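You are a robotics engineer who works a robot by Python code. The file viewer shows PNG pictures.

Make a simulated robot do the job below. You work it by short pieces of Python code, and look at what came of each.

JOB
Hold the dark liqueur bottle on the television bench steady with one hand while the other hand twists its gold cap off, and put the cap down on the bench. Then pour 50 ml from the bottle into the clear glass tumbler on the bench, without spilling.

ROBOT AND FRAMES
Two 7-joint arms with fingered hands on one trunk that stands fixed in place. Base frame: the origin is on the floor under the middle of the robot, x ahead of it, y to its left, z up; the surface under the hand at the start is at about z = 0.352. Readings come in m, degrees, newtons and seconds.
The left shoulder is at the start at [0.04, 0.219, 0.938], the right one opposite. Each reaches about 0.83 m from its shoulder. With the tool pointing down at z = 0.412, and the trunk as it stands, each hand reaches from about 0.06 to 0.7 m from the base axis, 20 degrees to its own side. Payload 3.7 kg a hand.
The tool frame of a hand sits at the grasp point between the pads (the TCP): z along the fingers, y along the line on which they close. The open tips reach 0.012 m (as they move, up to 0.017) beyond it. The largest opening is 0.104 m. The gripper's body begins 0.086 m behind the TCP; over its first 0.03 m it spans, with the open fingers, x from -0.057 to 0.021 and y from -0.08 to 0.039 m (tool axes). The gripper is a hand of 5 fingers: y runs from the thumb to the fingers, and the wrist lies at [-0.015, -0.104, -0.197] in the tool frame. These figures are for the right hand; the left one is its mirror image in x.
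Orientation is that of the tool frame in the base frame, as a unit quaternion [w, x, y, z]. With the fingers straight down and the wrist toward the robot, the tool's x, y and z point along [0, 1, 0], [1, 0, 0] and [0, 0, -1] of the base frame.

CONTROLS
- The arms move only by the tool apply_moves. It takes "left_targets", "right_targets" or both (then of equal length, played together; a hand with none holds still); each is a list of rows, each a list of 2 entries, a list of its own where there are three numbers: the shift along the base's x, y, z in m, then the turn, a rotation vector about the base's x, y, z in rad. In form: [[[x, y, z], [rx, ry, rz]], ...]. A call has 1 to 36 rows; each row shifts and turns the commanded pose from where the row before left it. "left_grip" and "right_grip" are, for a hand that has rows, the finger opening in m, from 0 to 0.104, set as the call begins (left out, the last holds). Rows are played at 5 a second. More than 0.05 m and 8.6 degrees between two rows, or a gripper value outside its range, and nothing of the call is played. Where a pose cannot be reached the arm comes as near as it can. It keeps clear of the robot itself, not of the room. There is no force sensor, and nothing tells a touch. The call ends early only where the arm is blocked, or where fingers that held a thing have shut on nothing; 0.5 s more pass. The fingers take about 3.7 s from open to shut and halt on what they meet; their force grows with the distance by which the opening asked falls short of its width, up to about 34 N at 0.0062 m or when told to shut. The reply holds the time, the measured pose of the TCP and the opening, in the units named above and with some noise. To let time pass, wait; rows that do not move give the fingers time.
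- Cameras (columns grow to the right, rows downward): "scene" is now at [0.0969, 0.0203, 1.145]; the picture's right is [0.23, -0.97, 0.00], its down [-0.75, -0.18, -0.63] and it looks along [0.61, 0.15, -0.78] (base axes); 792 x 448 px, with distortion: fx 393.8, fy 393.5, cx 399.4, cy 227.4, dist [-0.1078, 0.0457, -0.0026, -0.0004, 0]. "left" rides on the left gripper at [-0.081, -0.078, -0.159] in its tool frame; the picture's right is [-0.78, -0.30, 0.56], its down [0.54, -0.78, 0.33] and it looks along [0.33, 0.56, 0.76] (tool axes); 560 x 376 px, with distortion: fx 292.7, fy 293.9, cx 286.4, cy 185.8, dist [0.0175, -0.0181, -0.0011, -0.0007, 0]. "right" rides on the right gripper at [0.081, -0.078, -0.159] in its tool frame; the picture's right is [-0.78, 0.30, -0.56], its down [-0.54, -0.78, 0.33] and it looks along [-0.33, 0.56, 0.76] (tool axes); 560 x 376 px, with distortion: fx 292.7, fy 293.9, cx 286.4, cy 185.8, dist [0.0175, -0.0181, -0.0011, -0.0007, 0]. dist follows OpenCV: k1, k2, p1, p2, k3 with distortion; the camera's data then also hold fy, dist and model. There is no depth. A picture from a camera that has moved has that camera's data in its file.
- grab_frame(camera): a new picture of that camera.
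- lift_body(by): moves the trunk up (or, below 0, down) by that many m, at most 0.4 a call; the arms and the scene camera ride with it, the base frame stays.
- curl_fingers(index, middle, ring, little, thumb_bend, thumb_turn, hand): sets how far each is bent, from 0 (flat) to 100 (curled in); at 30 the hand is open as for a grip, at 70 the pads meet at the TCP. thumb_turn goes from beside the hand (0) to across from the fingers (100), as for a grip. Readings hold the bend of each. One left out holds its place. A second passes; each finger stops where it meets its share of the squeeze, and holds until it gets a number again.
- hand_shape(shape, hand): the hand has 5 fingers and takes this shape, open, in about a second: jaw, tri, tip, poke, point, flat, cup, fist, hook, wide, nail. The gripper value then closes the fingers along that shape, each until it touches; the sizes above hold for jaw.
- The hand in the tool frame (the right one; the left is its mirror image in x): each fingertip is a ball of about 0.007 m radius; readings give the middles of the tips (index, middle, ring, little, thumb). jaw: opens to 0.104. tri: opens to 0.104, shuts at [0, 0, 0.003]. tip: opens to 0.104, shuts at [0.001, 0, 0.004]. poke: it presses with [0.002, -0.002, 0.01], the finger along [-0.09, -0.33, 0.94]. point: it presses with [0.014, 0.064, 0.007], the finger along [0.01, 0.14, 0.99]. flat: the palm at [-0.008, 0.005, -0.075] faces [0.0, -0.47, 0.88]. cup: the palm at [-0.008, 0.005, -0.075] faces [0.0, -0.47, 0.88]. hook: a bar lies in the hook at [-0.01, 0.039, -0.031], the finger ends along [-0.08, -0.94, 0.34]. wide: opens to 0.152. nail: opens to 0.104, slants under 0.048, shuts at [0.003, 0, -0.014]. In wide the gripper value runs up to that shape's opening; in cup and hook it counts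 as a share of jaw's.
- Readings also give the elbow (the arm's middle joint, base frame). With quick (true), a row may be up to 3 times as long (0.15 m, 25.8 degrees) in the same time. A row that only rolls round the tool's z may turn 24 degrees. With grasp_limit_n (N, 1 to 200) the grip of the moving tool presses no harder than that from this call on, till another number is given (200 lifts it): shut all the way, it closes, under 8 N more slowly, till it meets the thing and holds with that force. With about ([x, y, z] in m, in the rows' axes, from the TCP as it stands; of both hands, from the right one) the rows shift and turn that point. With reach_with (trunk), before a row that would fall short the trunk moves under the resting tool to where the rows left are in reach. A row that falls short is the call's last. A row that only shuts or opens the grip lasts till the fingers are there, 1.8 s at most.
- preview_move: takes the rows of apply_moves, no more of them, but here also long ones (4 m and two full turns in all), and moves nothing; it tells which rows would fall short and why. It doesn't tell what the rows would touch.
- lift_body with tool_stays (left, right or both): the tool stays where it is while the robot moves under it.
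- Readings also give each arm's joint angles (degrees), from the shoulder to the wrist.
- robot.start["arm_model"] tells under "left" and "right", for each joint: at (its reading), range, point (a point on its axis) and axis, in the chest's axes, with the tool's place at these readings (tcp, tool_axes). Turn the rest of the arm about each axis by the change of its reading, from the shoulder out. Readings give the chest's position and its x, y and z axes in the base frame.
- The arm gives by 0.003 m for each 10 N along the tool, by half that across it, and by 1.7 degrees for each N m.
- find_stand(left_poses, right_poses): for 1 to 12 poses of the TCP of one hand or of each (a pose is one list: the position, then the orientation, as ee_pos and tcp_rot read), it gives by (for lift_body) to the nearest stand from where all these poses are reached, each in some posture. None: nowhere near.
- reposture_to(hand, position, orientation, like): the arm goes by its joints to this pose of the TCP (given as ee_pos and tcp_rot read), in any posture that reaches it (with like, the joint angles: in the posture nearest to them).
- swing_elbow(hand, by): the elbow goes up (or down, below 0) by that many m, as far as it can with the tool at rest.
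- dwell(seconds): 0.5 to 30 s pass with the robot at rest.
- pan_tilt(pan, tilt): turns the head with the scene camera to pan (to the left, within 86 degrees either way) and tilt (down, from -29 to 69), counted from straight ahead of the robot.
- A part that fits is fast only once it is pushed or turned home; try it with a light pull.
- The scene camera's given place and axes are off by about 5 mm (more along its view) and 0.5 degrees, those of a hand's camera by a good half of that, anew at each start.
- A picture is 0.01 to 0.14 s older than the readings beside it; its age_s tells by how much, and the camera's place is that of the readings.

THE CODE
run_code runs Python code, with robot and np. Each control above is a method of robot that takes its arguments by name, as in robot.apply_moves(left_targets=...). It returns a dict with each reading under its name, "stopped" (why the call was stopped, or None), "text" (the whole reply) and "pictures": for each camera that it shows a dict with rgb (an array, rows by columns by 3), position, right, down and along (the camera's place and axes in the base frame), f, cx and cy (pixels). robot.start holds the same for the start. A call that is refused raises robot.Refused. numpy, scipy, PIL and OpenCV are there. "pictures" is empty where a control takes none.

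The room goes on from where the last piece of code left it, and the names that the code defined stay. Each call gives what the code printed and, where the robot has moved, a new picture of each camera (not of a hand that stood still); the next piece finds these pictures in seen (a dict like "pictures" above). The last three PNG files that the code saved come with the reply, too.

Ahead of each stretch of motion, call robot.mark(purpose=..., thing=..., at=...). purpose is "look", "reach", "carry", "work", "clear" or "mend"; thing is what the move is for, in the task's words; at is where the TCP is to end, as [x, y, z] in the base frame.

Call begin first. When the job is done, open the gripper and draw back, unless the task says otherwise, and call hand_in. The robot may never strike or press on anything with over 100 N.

Request:
begin()

```text
The code runs in /workdir/runs/start0.
t: 0.0
left_ee_pos: [0.3072, 0.4178, 0.7278]
left_tcp_rot: [0.001, 0.707, 0.707, 0.0]
left_finger_gap: 0.1036
left_shape: jaw
left_bend: [30.0, 30.0, 30.0, 30.0, 30.0, 97.0]
left_fingertips: [[-0.0052, 0.0582, 0.0032], [0.0105, 0.0592, 0.0033], [0.0281, 0.0602, 0.0003], [0.0426, 0.0569, -0.0186], [-0.0001, -0.0591, 0.0019]]
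left_joint angles: [-21.7, 45.9, 48.9, 135.6, 62.9, -93.5, 8.5]
left_elbow: [-0.0259, 0.4598, 0.7402]
right_ee_pos: [0.5891, -0.0153, 0.814]
right_tcp_rot: [0.0, 0.707, 0.708, -0.002]
right_finger_gap: 0.1037
right_shape: jaw
right_bend: [30.0, 30.0, 30.0, 30.0, 30.0, 97.0]
right_fingertips: [[0.0063, 0.0579, 0.0025], [-0.0109, 0.059, 0.0039], [-0.0277, 0.0594, -0.0001], [-0.0427, 0.0563, -0.0192], [0.0002, -0.0594, 0.0019]]
right_joint angles: [81.7, 12.7, -64.4, 82.0, 44.8, -93.7, 57.4]
right_elbow: [0.3512, -0.2727, 0.9]
trunk travel left (down, up): [-0.174, 0.297]
chest position: [0.0012, 0.0019, 0.9421]
chest axes: [[1.0, 0.0, -0.0005], [0.0, 1.0, -0.0016], [0.0005, 0.0016, 1.0]]
head pan, tilt: [13.6, 50.8]
at 0 s; pictures: scene, right, left
```

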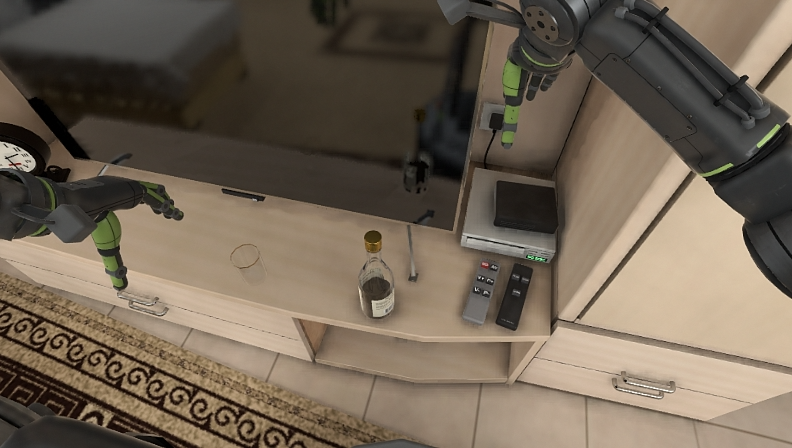

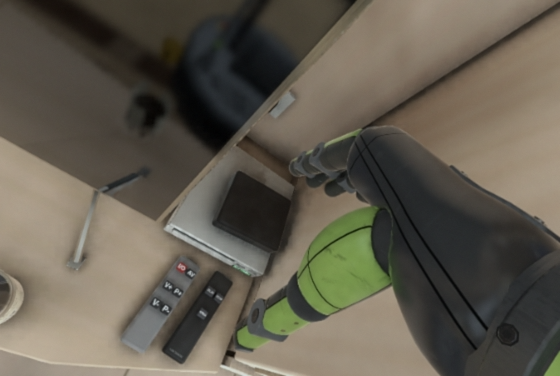

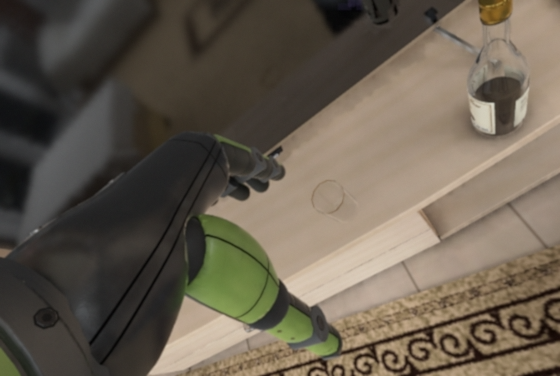

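```python
import numpy as np, cv2, json
from PIL import Image
S=robot.start
print(S.keys())
for k,v in S.items():
    if k not in('pictures','text'): print(k,v)
for c,p in S['pictures'].items():
    print(c,{k:(v if k!='rgb' else v.shape) for k,v in p.items()})
def crop(p,box,s,name):
    im=Image.fromarray(p['rgb']).crop(box); im=im.resize((im.width*s,im.height*s),Image.BICUBIC); im.save(name)
P0=S['pictures']
crop(P0['scene'],(330,215,430,335),8,'a.png')
crop(P0['scene'],(210,225,290,295),10,'b.png')
crop(P0['left'],(440,0,560,150),7,'c.png')
```

```text
dict_keys(['stopped', 'text', 't', 'left_ee_pos', 'left_tcp_rot', 'left_finger_gap', 'left_shape', 'left_bend', 'left_fingertips', 'left_joint angles', 'left_elbow', 'right_ee_pos', 'right_tcp_rot', 'right_finger_gap', 'right_shape', 'right_bend', 'right_fingertips', 'right_joint angles', 'right_elbow', 'trunk travel left (down, up)', 'chest position', 'chest axes', 'head pan, tilt', 'pictures', 'arm_model'])
stopped None
t 0.0
left_ee_pos [0.3072, 0.4178, 0.7278]
left_tcp_rot [0.001, 0.707, 0.707, 0.0]
left_finger_gap 0.1036
left_shape jaw
left_bend [30.0, 30.0, 30.0, 30.0, 30.0, 97.0]
left_fingertips [[-0.0052, 0.0582, 0.0032], [0.0105, 0.0592, 0.0033], [0.0281, 0.0602, 0.0003], [0.0426, 0.0569, -0.0186], [-0.0001, -0.0591, 0.0019]]
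left_joint angles [-21.7, 45.9, 48.9, 135.6, 62.9, -93.5, 8.5]
left_elbow [-0.0259, 0.4598, 0.7402]
right_ee_pos [0.5891, -0.0153, 0.814]
right_tcp_rot [0.0, 0.707, 0.708, -0.002]
right_finger_gap 0.1037
right_shape jaw
right_bend [30.0, 30.0, 30.0, 30.0, 30.0, 97.0]
right_fingertips [[0.0063, 0.0579, 0.0025], [-0.0109, 0.059, 0.0039], [-0.0277, 0.0594, -0.0001], [-0.0427, 0.0563, -0.0192], [0.0002, -0.0594, 0.0019]]
right_joint angles [81.7, 12.7, -64.4, 82.0, 44.8, -93.7, 57.4]
right_elbow [0.3512, -0.2727, 0.9]
trunk travel left (down, up) [-0.174, 0.297]
chest position [0.0012, 0.0019, 0.9421]
chest axes [[1.0, 0.0, -0.0005], [0.0, 1.0, -0.0016], [0.0005, 0.0016, 1.0]]
head pan, tilt [13.6, 50.8]
arm_model {'left': {'at': [-21.73, 45.95, 48.86, 135.62, 62.95, -93.51, 8.48], 'range': [[-66.0, 170.0], [-23.0, 147.0], [-147.0, 147.0], [2.0, 144.0], [-164.0, 164.0], [-115.0, 115.0], [-172.0, 172.0]], 'point': [[0.0395, 0.1491, -0.0038], [0.0395, 0.2176, -0.0037], [0.0151, 0.2861, -0.0651], [-0.0258, 0.4564, -0.2031], [0.0526, 0.46, -0.1481], [0.2022, 0.4304, -0.0201], [0.2353, 0.4305, -0.064]], 'axis': [[0.0, -1.0, -0.0016], [0.9291, 0.0006, -0.3698], [0.2571, -0.7198, 0.6448], [0.5248, -0.4563, -0.7186], [-0.7513, 0.1486, -0.6431], [-0.1177, -0.9889, -0.091], [-0.6022, -0.0018, 0.7984]], 'slides': [False, False, False, False, False, False, False], 'tcp': [0.3067, 0.4159, -0.2173], 'tool_axes': [[0.0, 1.0, 0.0022], [1.0, 0.0, 0.0005], [0.0005, 0.0022, -1.0]]}, 'right': {'at': [81.75, 12.66, -64.4, 81.95, 44.77, -93.71, 57.39], 'range': [[-66.0, 170.0], [-23.0, 147.0], [-147.0, 147.0], [2.0, 144.0], [-164.0, 164.0], [-115.0, 115.0], [-172.0, 172.0]], 'point': [[0.0395, -0.1522, -0.0043], [0.0395, -0.2207, -0.0045], [0.1314, -0.2415, -0.0178], [0.351, -0.2725, -0.0408], [0.4059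, -0.2006, -0.0094], [0.4836, -0.0334, 0.0657], [0.5167, -0.0333, 0.0218]], 'axis': [[0.0, -1.0, -0.0016], [-0.143, 0.0016, -0.9897], [0.9657, -0.2189, -0.1399], [0.0353, -0.423, 0.9054], [0.3901, 0.84, 0.3772], [0.6731, -0.5397, 0.5057], [0.6018, 0.0022, -0.7986]], 'slides': [False, False, False, False, False, False, False], 'tcp': [0.588, -0.0179, -0.1315], 'tool_axes': [[-0.0006, 1.0, 0.0023], [1.0, 0.0006, 0.0], [0.0, 0.0023, -1.0]]}}
scene {'position': array([0.0969, 0.0203, 1.145 ]), 'right': array([ 0.235 , -0.972 ,  0.0015]), 'down': array([-0.754 , -0.1833, -0.6308]), 'along': array([ 0.6134,  0.1471, -0.7759]), 'f': 393.8, 'cx': 399.4, 'cy': 227.4, 'fy': 393.5, 'dist': array([-0.1078,  0.0457, -0.0026, -0.0004,  0.    ]), 'model': 'radial', 'age_s': 0.041, 'rgb': (448, 792, 3)}
right {'position': array([0.51  , 0.0665, 0.9733]), 'right': array([ 0.2975, -0.7745,  0.5582]), 'down': array([-0.7765, -0.5364, -0.3305]), 'along': array([ 0.5554, -0.3352, -0.761 ]), 'f': 292.7, 'cx': 286.4, 'cy': 185.8, 'fy': 293.9, 'dist': array([ 0.0175, -0.0181, -0.0011, -0.0007,  0.    ]), 'model': 'radial', 'age_s': 0.038, 'rgb': (376, 560, 3)}
left {'position': array([0.2297, 0.3382, 0.8863]), 'right': array([-0.295 , -0.7771, -0.556 ]), 'down': array([-0.777 ,  0.5338, -0.3339]), 'along': array([ 0.5562,  0.3336, -0.7612]), 'f': 292.7, 'cx': 286.4, 'cy': 185.8, 'fy': 293.9, 'dist': array([ 0.0175, -0.0181, -0.0011, -0.0007,  0.    ]), 'model': 'radial', 'age_s': 0.015, 'rgb': (376, 560, 3)}
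at 0 s; pictures: a.png, b.png, c.png
```

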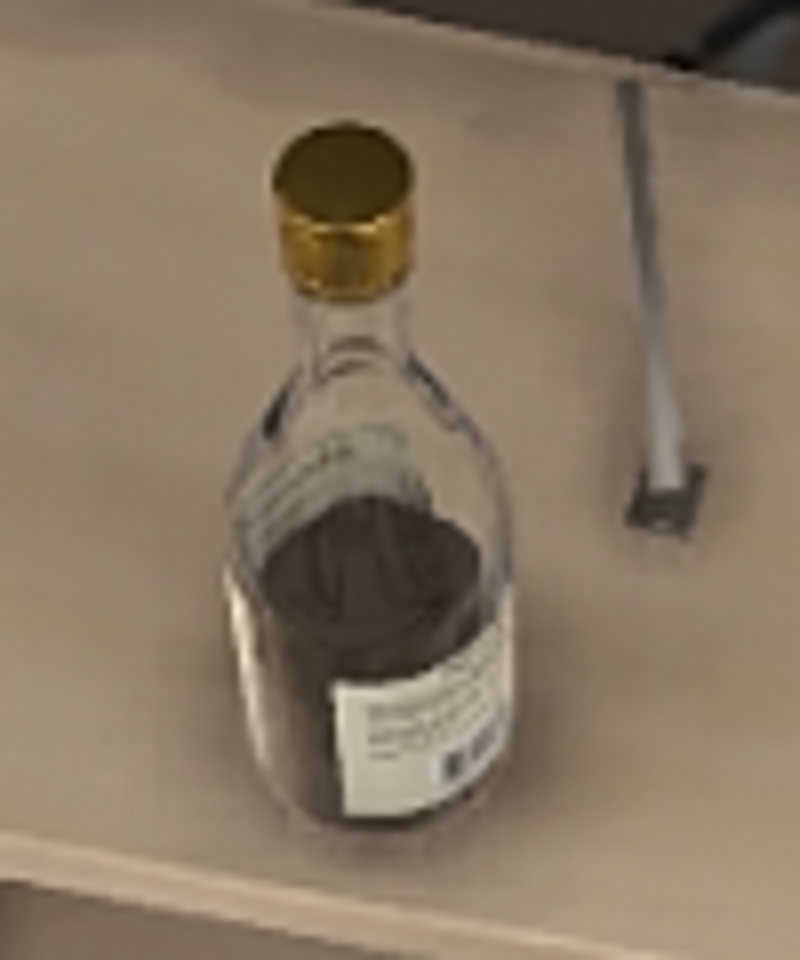

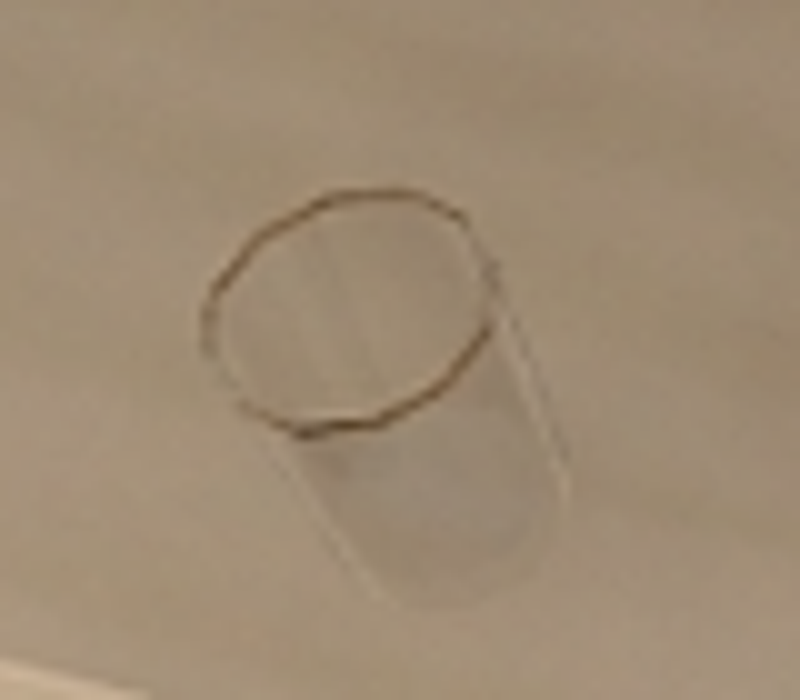

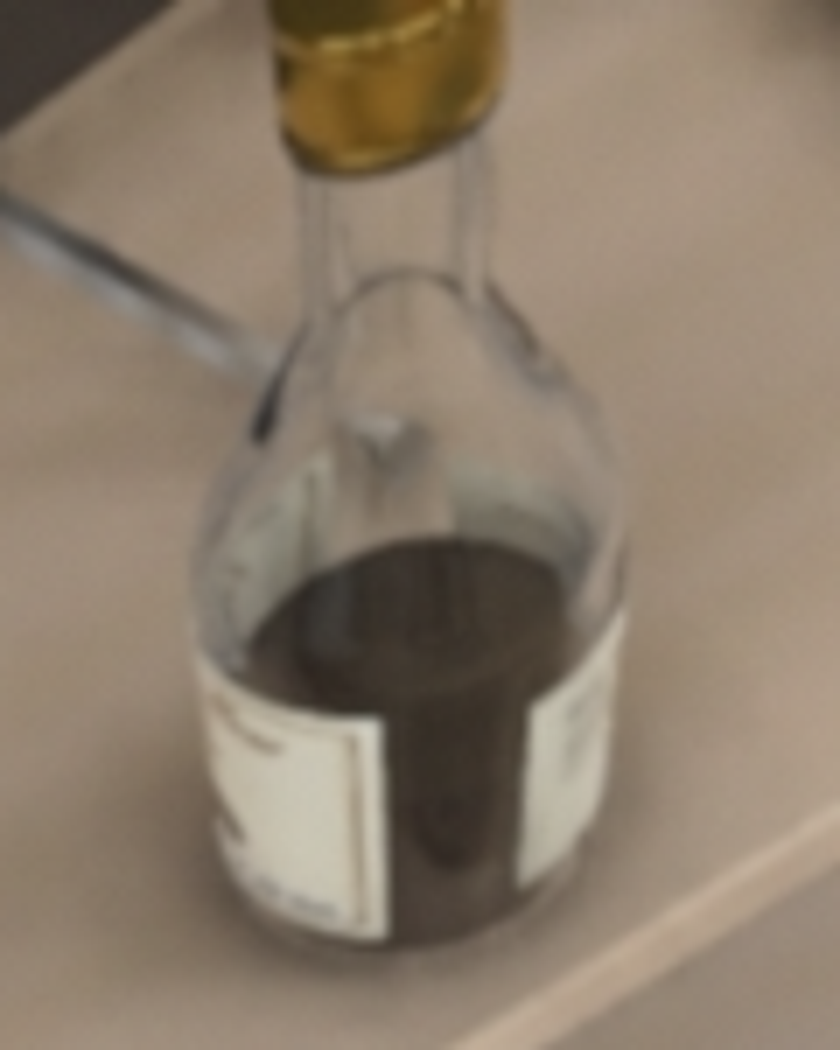

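```python
from scipy.spatial.transform import Rotation as Rot
from scipy.optimize import least_squares
def KD(p): return np.array([[p['f'],0,p['cx']],[0,p['fy'],p['cy']],[0,0,1.]]),np.array(p['dist'],float)
def Rc(p):
    R=np.array([p['right'],p['down'],p['along']],float); u,s,vt=np.linalg.svd(R); return u@vt
def ray(p,uv):
    K,D=KD(p); n=cv2.undistortPointsIter(np.array([[uv]],float),K,D,None,None,(3,50,1e-9))[0,0]
    d=Rc(p).T@np.array([n[0],n[1],1]); return np.array(p['position'],float),d/np.linalg.norm(d)
def proj(p,X):
    K,D=KD(p); X=np.atleast_2d(X).astype(float); Y=(X-p['position'])@Rc(p).T
    return cv2.projectPoints(Y,np.zeros(3),np.zeros(3),K,D)[0][:,0]
def onz(p,uv,z):
    o,d=ray(p,uv); return o+d*(z-o[2])/d[2]
def tri(*obs):
    A=np.zeros((3,3));b=np.zeros(3)
    for p,uv in obs:
        o,d=ray(p,uv);M=np.eye(3)-np.outer(d,d);A+=M;b+=M@o
    X=np.linalg.solve(A,b); return X,[np.round(proj(p,X)[0]-uv,1) for p,uv in obs]
def cpx(box,s,xy): return (box[0]+(xy[0]+.5)/s-.5, box[1]+(xy[1]+.5)/s-.5)
sc,lf,rt=P0['scene'],P0['left'],P0['right']
print('glass rim',tri((sc,cpx((210,225),10,(350,312))),(lf,(327.7,196.5))))
print('tv foot',tri((sc,cpx((330,215),8,(665,500))),(rt,(76,263))))
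print('red btn',tri((sc,(485.5,265)),(rt,(181,267))))
print('tv corner',tri((sc,(453,231)),(rt,(158,220))))
print('bench corner',tri((sc,(292,317)),(lf,(418,209))))
print('bottle base',onz(sc,(376.5,304),.352),onz(lf,(497,115),.352))
crop(P0['left'],(290,160,380,245),10,'a.png')
crop(P0['scene'],(180,150,580,400),3,'b.png')
crop(P0['right'],(0,150,300,376),4,'c.png')
```

```text
glass rim (array([0.48968236, 0.46652762, 0.43946321]), [array([-0.4,  1.9]), array([-1.3, -2. ])])
tv foot (array([0.57827937, 0.10422549, 0.36170582]), [array([-0.3, -0. ]), array([0.4, 0.1])])
red btn (array([ 0.64546712, -0.05473139,  0.36893155]), [array([-1.5,  0.1]), array([1.8, 0.4])])
tv corner (array([0.68743355, 0.03374984, 0.42173931]), [array([-0.7, -0. ]), array([0.9, 0.3])])
bench corner (array([0.42771513, 0.35255893, 0.32473886]), [array([-0.3,  0.7]), array([-0.4, -0.9])])
bottle base [0.49538021 0.16842279 0.352     ] [0.49218804 0.16423962 0.352     ]
at 0 s; pictures: a.png, b.png, c.png
```

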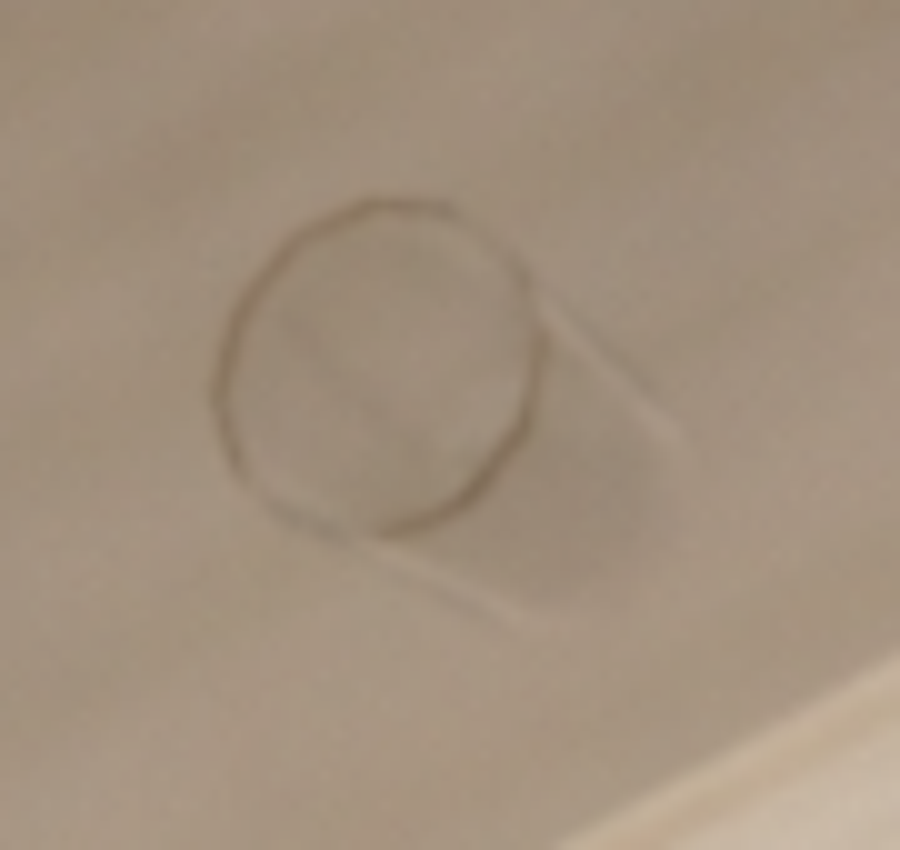

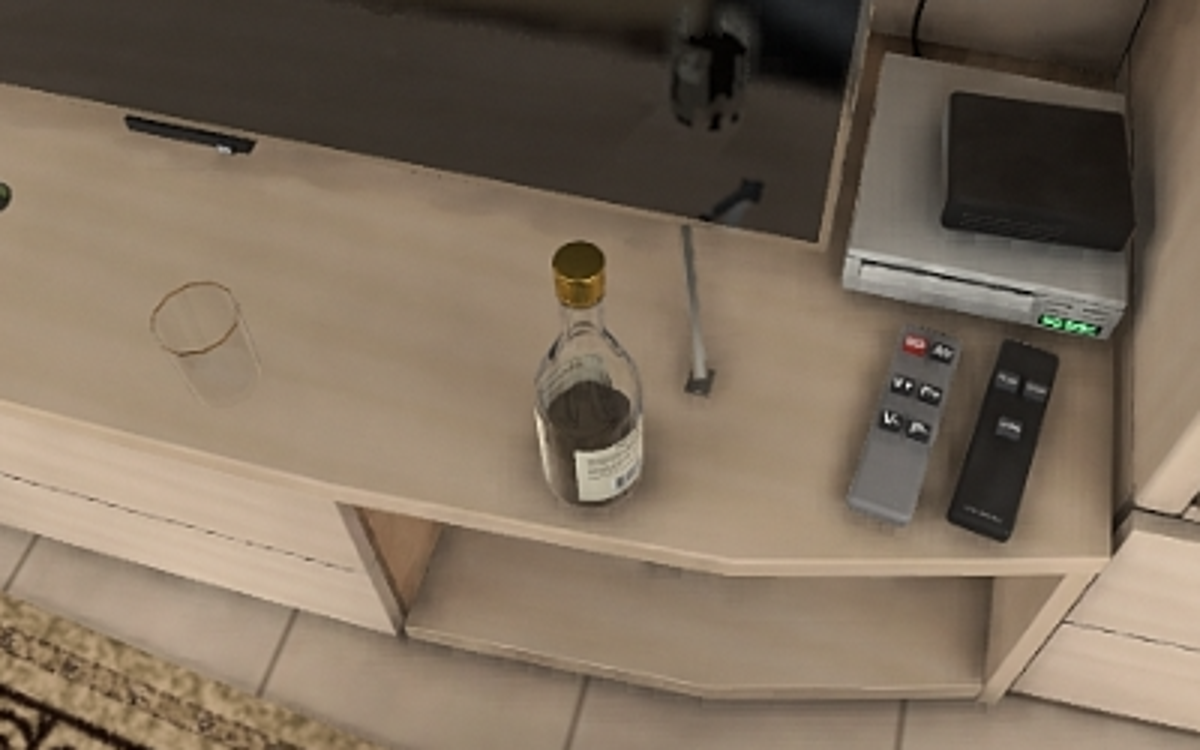

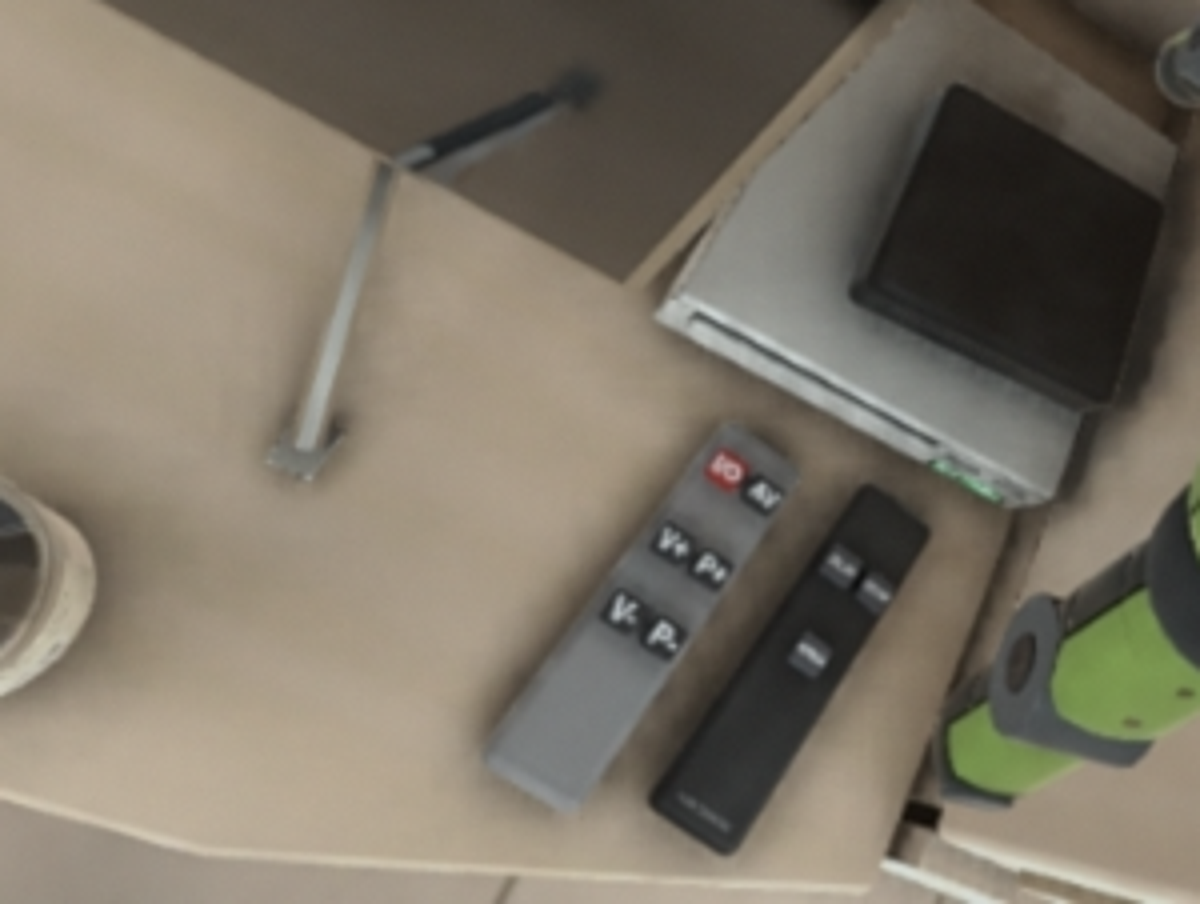

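```python
def avg(cam,n=8):
    fr=[robot.grab_frame(camera=cam) for i in range(n)]
    ps=[f['pictures'][cam] for f in fr]
    p=dict(ps[-1]); p['rgb']=np.clip(np.mean([q['rgb'].astype(float) for q in ps],0)+.5,0,255).astype(np.uint8)
    p['rgbf']=np.mean([q['rgb'].astype(float) for q in ps],0)
    for k in('position','right','down','along'): p[k]=np.mean([q[k] for q in ps],0)
    return p
sc=avg('scene');lf=avg('left');rt=avg('right')
for z in (.52,.54,.55,.56,.57,.58,.6): print(z,onz(sc,cpx((330,215),8,(344,175)),z), )
def circ(c,r,n=60):
    t=np.linspace(0,2*np.pi,n); return np.c_[c[0]+r*np.cos(t),c[1]+r*np.sin(t),np.full(n,c[2])]
def over(p,box,s,curves,name,gain=None):
    im=Image.fromarray(p['rgb']).crop(box); im=np.array(im.resize((im.width*s,im.height*s),Image.BICUBIC))
    if gain: im=np.clip((im.astype(float)-im.mean((0,1)))*gain+128,0,255).astype(np.uint8)
    cols=[(255,0,0),(0,255,0),(0,128,255),(255,0,255),(0,255,255),(255,255,0)]
    for i,c in enumerate(curves):
        uv=(proj(p,c)-box[:2]+.5)*s-.5
        for q in uv: 
            if abs(q).max()<5000: cv2.circle(im,(int(round(q[0])),int(round(q[1]))),1,cols[i%6],-1)
    Image.fromarray(im).save(name)
over(sc,(345,220,410,330),10,[],'a.png')
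over(lf,(455,0,545,145),8,[],'b.png')
over(sc,(215,230,285,295),12,[],'c.png',gain=4)
```

```text
0.52 [0.55548188 0.18566868 0.52      ]
0.54 [0.54080726 0.18037688 0.54      ]
0.55 [0.53346995 0.17773098 0.55      ]
0.56 [0.52613264 0.17508508 0.56      ]
0.57 [0.51879533 0.17243918 0.57      ]
0.58 [0.51145802 0.16979328 0.58      ]
0.6 [0.4967834  0.16450149 0.6       ]
at 0 s; pictures: a.png, b.png, c.png
```

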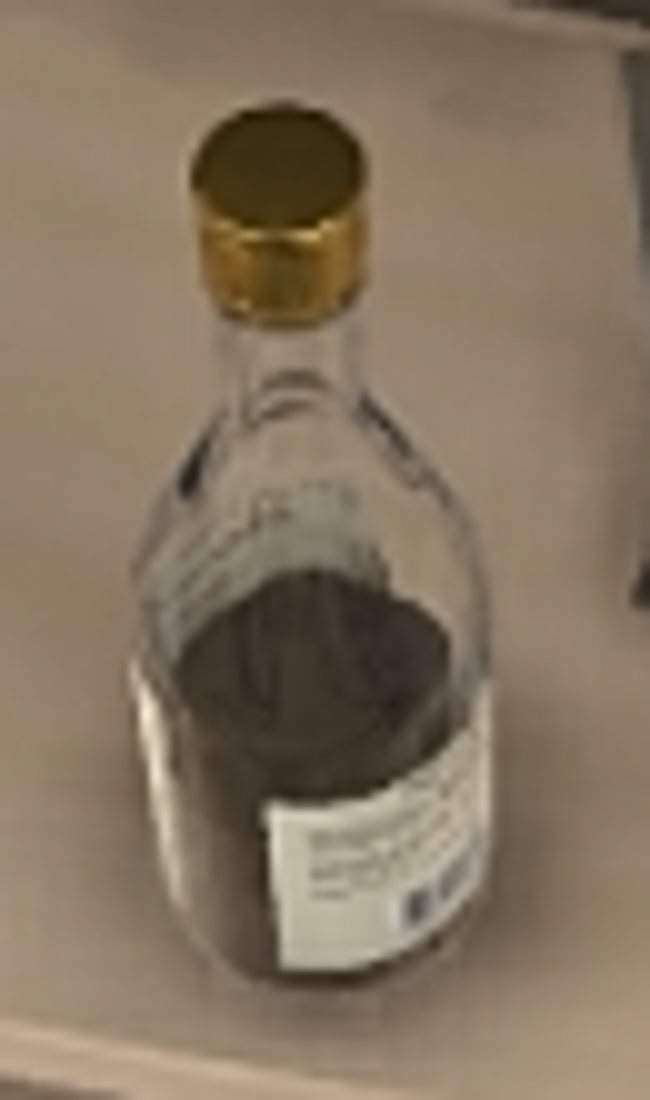

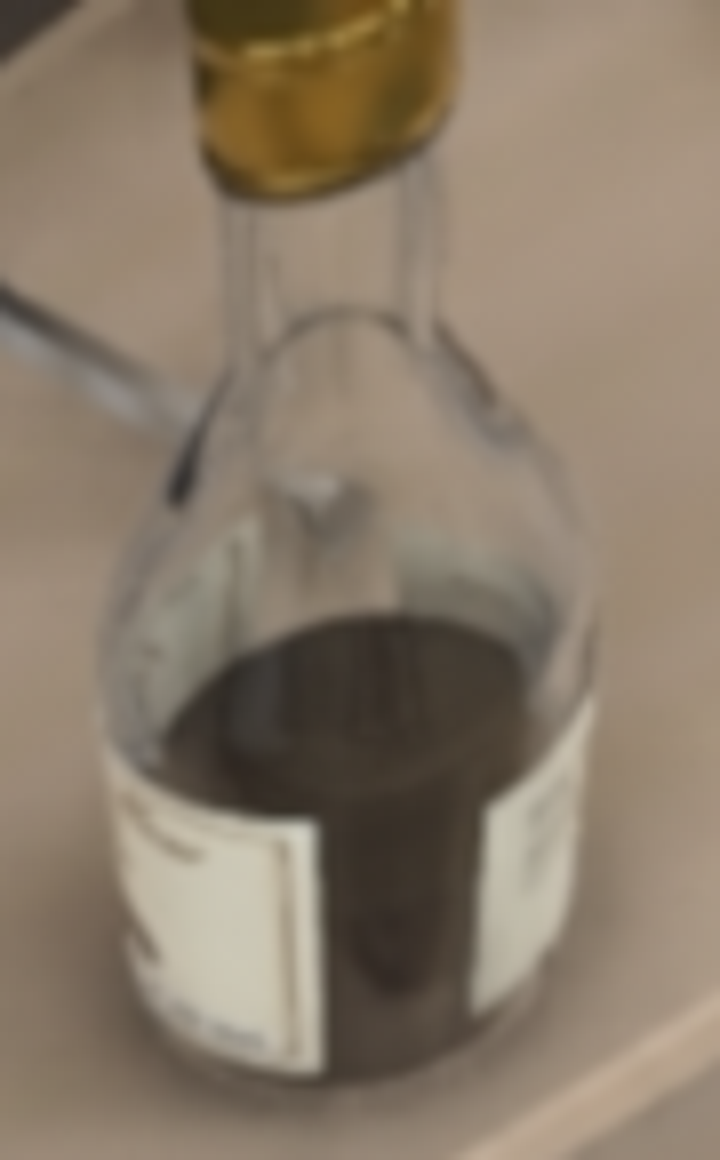

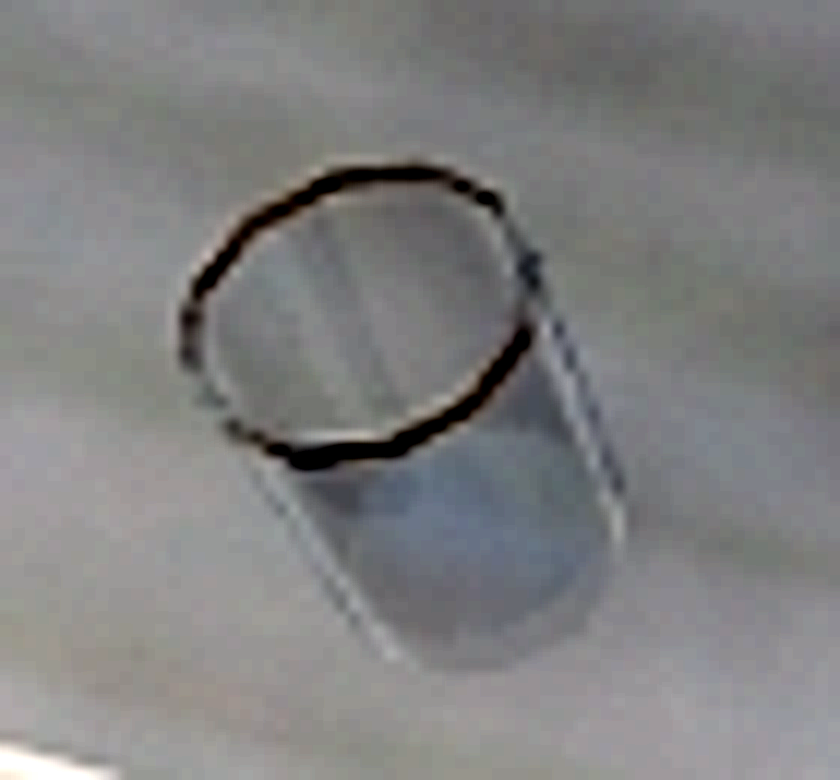

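```python
A=lambda xy:cpx((345,220),10,xy); B=lambda xy:cpx((455,0),8,xy); G=lambda xy:cpx((215,230),12,xy); GL=lambda xy:cpx((290,160),10,xy)
def tang(p,uv,c):
    o,d=ray(p,uv); t=np.dot(np.array(c[:2])-o[:2],d[:2])/np.dot(d[:2],d[:2]); X=o+t*d
    n=np.array([-d[1],d[0]])/np.hypot(d[0],d[1]); return np.dot(X[:2]-c[:2],n),X[2]
captop=[(sc,A(q)) for q in[(192,178),(220,122),(280,101),(340,120),(367,168),(340,222),(280,240),(225,226)]]+[(lf,B(q)) for q in[(200,48),(260,56),(340,42),(410,8)]]
capbot=[(sc,A(q)) for q in[(215,305),(280,328),(345,312)]]+[(lf,B(q)) for q in[(215,185),(275,202),(350,188),(425,148)]]
bodyL=[(sc,A((131,665))),(sc,A((150,810))),(lf,B((103,740))),(lf,B((120,900)))]
bodyR=[(sc,A((493,690))),(sc,A((490,820))),(lf,B((598,700))),(lf,B((580,880)))]
def res(x):
    c=x[:2];r=[]
    for p,uv in captop: r.append(np.linalg.norm(onz(p,uv,x[2])[:2]-c)-x[4])
    for p,uv in capbot: r.append(np.linalg.norm(onz(p,uv,x[3])[:2]-c)-x[4])
    for p,uv in bodyL: r.append(tang(p,uv,c)[0]-x[5])
    for p,uv in bodyR: r.append(tang(p,uv,c)[0]+x[5])
    return np.array(r)*1000
f=least_squares(res,[.497,.165,.6,.57,.015,.036]);print(f.x,np.round(f.fun,1));bx=f.x
rim=[(sc,G(q)) for q in[(187,335),(245,230),(330,180),(415,173),(490,200),(530,270),(520,340),(460,410),(390,447),(310,458),(235,430)]]+[(lf,GL(q)) for q in[(218,390),(240,310),(300,240),(380,205),(450,210),(520,275),(540,345),(525,425),(465,505),(390,533),(330,530),(240,480)]]
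def res(x): return np.array([np.linalg.norm(onz(p,uv,x[2])[:2]-x[:2])-x[3] for p,uv in rim])*1000
f=least_squares(res,[.49,.465,.44,.03]);print(f.x,np.round(f.fun,1));gx=f.x
for cam in (sc,lf):
  for z in(.43,.44,.45):
    f=least_squares(lambda x:np.array([np.linalg.norm(onz(p,uv,z)[:2]-x[:2])-x[2] for p,uv in rim if p is cam])*1000,[.49,.465,.03]);print(z,f.x)
c=bx[:2]
cv=[circ([*c,bx[2]],bx[4]),circ([*c,bx[3]],bx[4]),circ([*c,.352],bx[5]),circ([*c,.43],bx[5]-.003),circ([*c,.48],bx[5]),circ([*c,.54],.013)]
over(sc,(345,220,410,330),10,cv,'a.png')
over(lf,(455,0,545,145),8,cv,'b.png')
over(sc,(215,230,285,295),12,[circ(gx[:3],gx[3]),circ([*gx[:2],.352],gx[3]*.85)],'c.png',gain=4)
```

```text
[0.49345008 0.16492586 0.59982828 0.57352963 0.01630926 0.0375618 ] [-2.1  0.6  2.2  1.9  0.5 -1.6 -3.9 -4.2  1.1  1.8  3.   3.7 -2.8 -4.1
 -1.6 -0.7  1.   2.1  3.  -0.   1.  -2.3 -1.1  0.7  1.9 -2.2 -2.8]
[0.48766634 0.46566688 0.44417983 0.03189088] [-2.1  2.   4.6  4.7  4.4  2.5  1.1 -1.5 -3.1 -4.4 -5.4 -1.9 -3.9 -5.2
 -4.7 -3.  -0.7  1.9  3.9  5.   3.3  1.6  0.8]
0.43 [0.50057027 0.47440739 0.03258862]
0.44 [0.49492453 0.46805624 0.03213284]
0.45 [0.4892788  0.46170509 0.03167705]
0.43 [0.49121411 0.4696512  0.03237142]
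0.44 [0.48548292 0.4667704  0.03166199]
0.45 [0.47975173 0.46388959 0.03095256]
at 0 s; pictures: a.png, b.png, c.png
```

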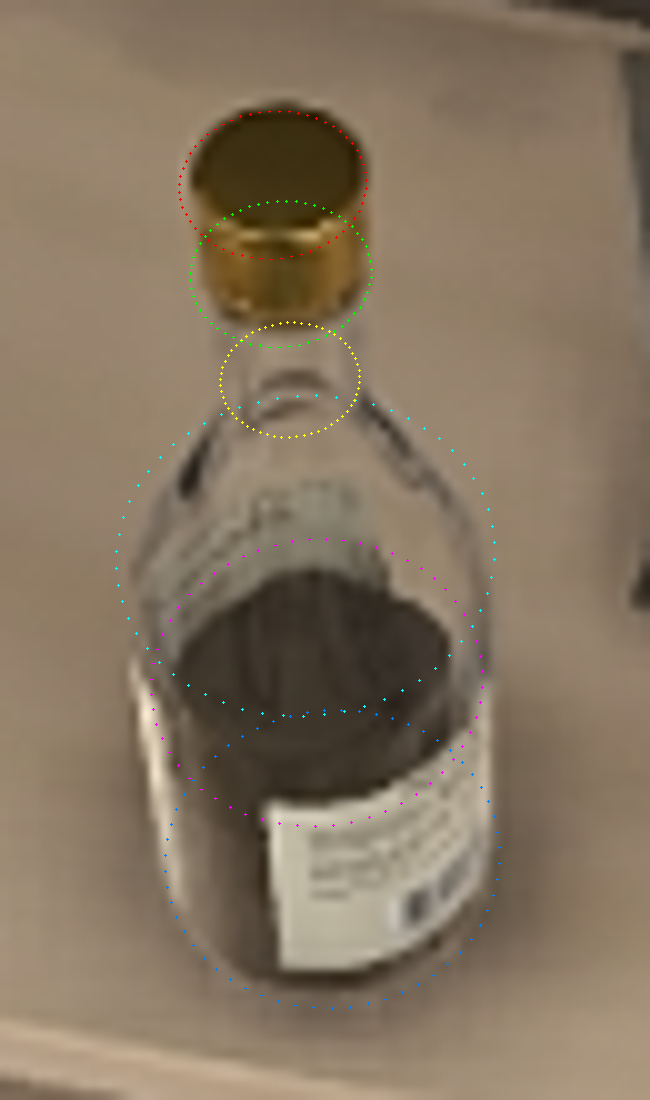

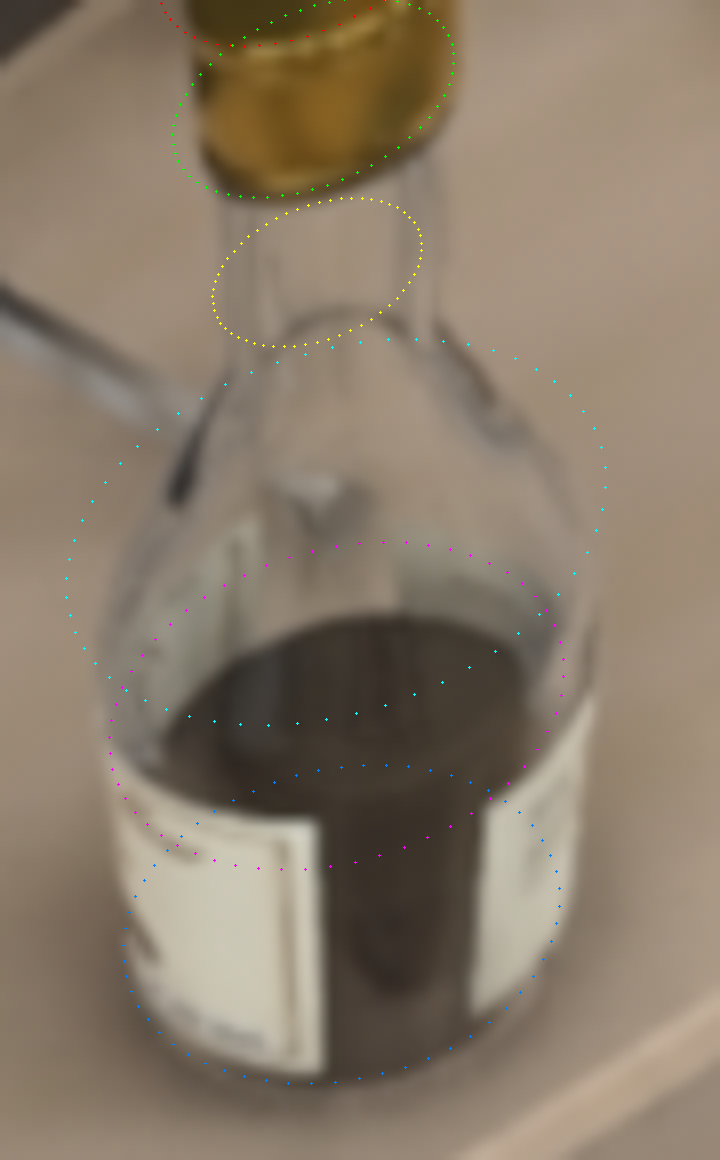

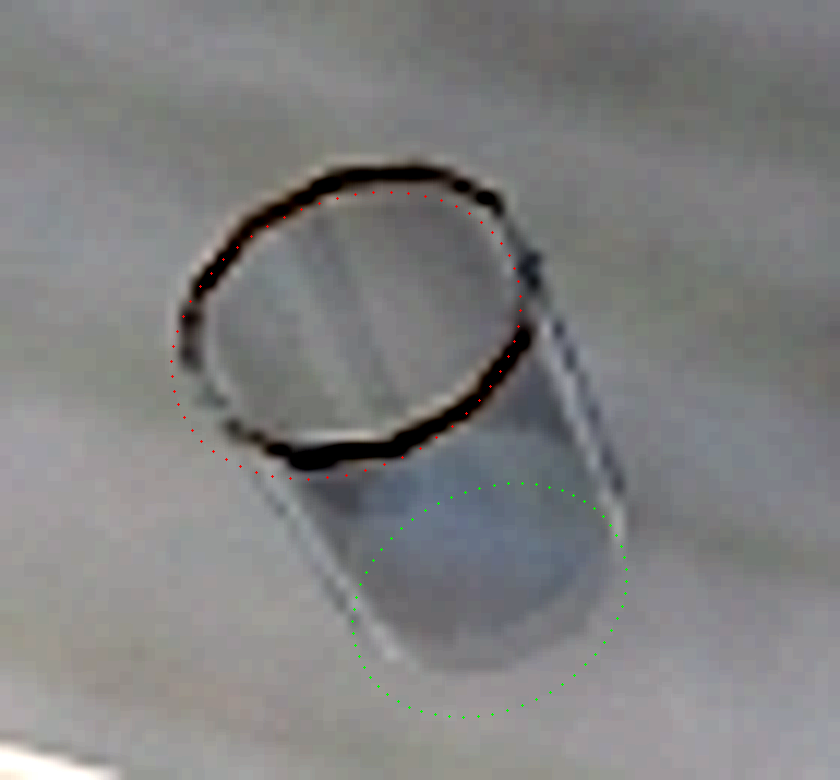

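```python
AM=S['arm_model']
def q2R(q): return Rot.from_quat([q[1],q[2],q[3],q[0]]).as_matrix()
def R2q(R):
    q=Rot.from_matrix(R).as_quat(); return [q[3],q[0],q[1],q[2]]
def pose(r,h): return np.array(r[h+'_ee_pos']),q2R(r[h+'_tcp_rot'])
def tips(r,h):
    p,R=pose(r,h); return p+np.array(r[h+'_fingertips'])@R.T
def fk(h,q,chest):
    m=AM[h];R=np.eye(3);t=np.zeros(3);pts=[]
    for i in range(7):
        a=np.array(m['axis'][i]);a/=np.linalg.norm(a);p=np.array(m['point'][i])
        pts.append(R@p+t+chest)
        Ri=Rot.from_rotvec(a*np.radians(q[i]-m['at'][i])).as_matrix()
        t=t+R@(p-Ri@p);R=R@Ri
    return R@np.array(m['tcp'])+t+chest,R@np.array(m['tool_axes']).T,np.array(pts)
def ik(h,p,R,chest,q0,w=.002):
    rg=np.array(AM[h]['range'])
    def f(q):
        a,b,_=fk(h,q,chest); return np.r_[(a-p)*1000,Rot.from_matrix(b@R.T).as_rotvec()*200,(q-q0)*w]
    s=least_squares(f,np.clip(q0,rg[:,0]+2.1,rg[:,1]-2.1),bounds=(rg[:,0]+2,rg[:,1]-2)); return s.x,np.linalg.norm(s.fun[:6])
np.set_printoptions(precision=4,suppress=True,linewidth=150)
over(sc,(0,150,200,310),6,[tips(S,'left')],'a.png')
over(sc,(470,20,600,160),7,[tips(S,'right')],'b.png')
over(lf,(100,110,380,376),4,[tips(S,'left')],'c.png')
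for n,uv in dict(edge1=(180,283),edge2=(292,311),edge3=(420,337),edge4=(550,336),rem1=(463,318),rem2=(482,324),rem3=(483,262),clock=(30,185),foot2=(98,178)).items(): print(n,onz(sc,uv,.352))
for uv in[(453,231),(300,201),(90,159)]: print(onz(sc,uv,.42))
```

```text
edge1 [0.4318 0.6403 0.352 ]
edge2 [0.4322 0.3473 0.352 ]
edge3 [0.4408 0.057  0.352 ]
edge4 [ 0.5056 -0.2174  0.352 ]
rem1 [ 0.5063 -0.0262  0.352 ]
rem2 [ 0.5014 -0.069   0.352 ]
rem3 [ 0.6661 -0.0529  0.352 ]
clock [0.6165 1.2971 0.352 ]
foot2 [0.693  1.1089 0.352 ]
[0.6892 0.0322 0.42  ]
[0.6941 0.4218 0.42  ]
[0.7045 1.0988 0.42  ]
at 0 s; pictures: a.png, b.png, c.png
```

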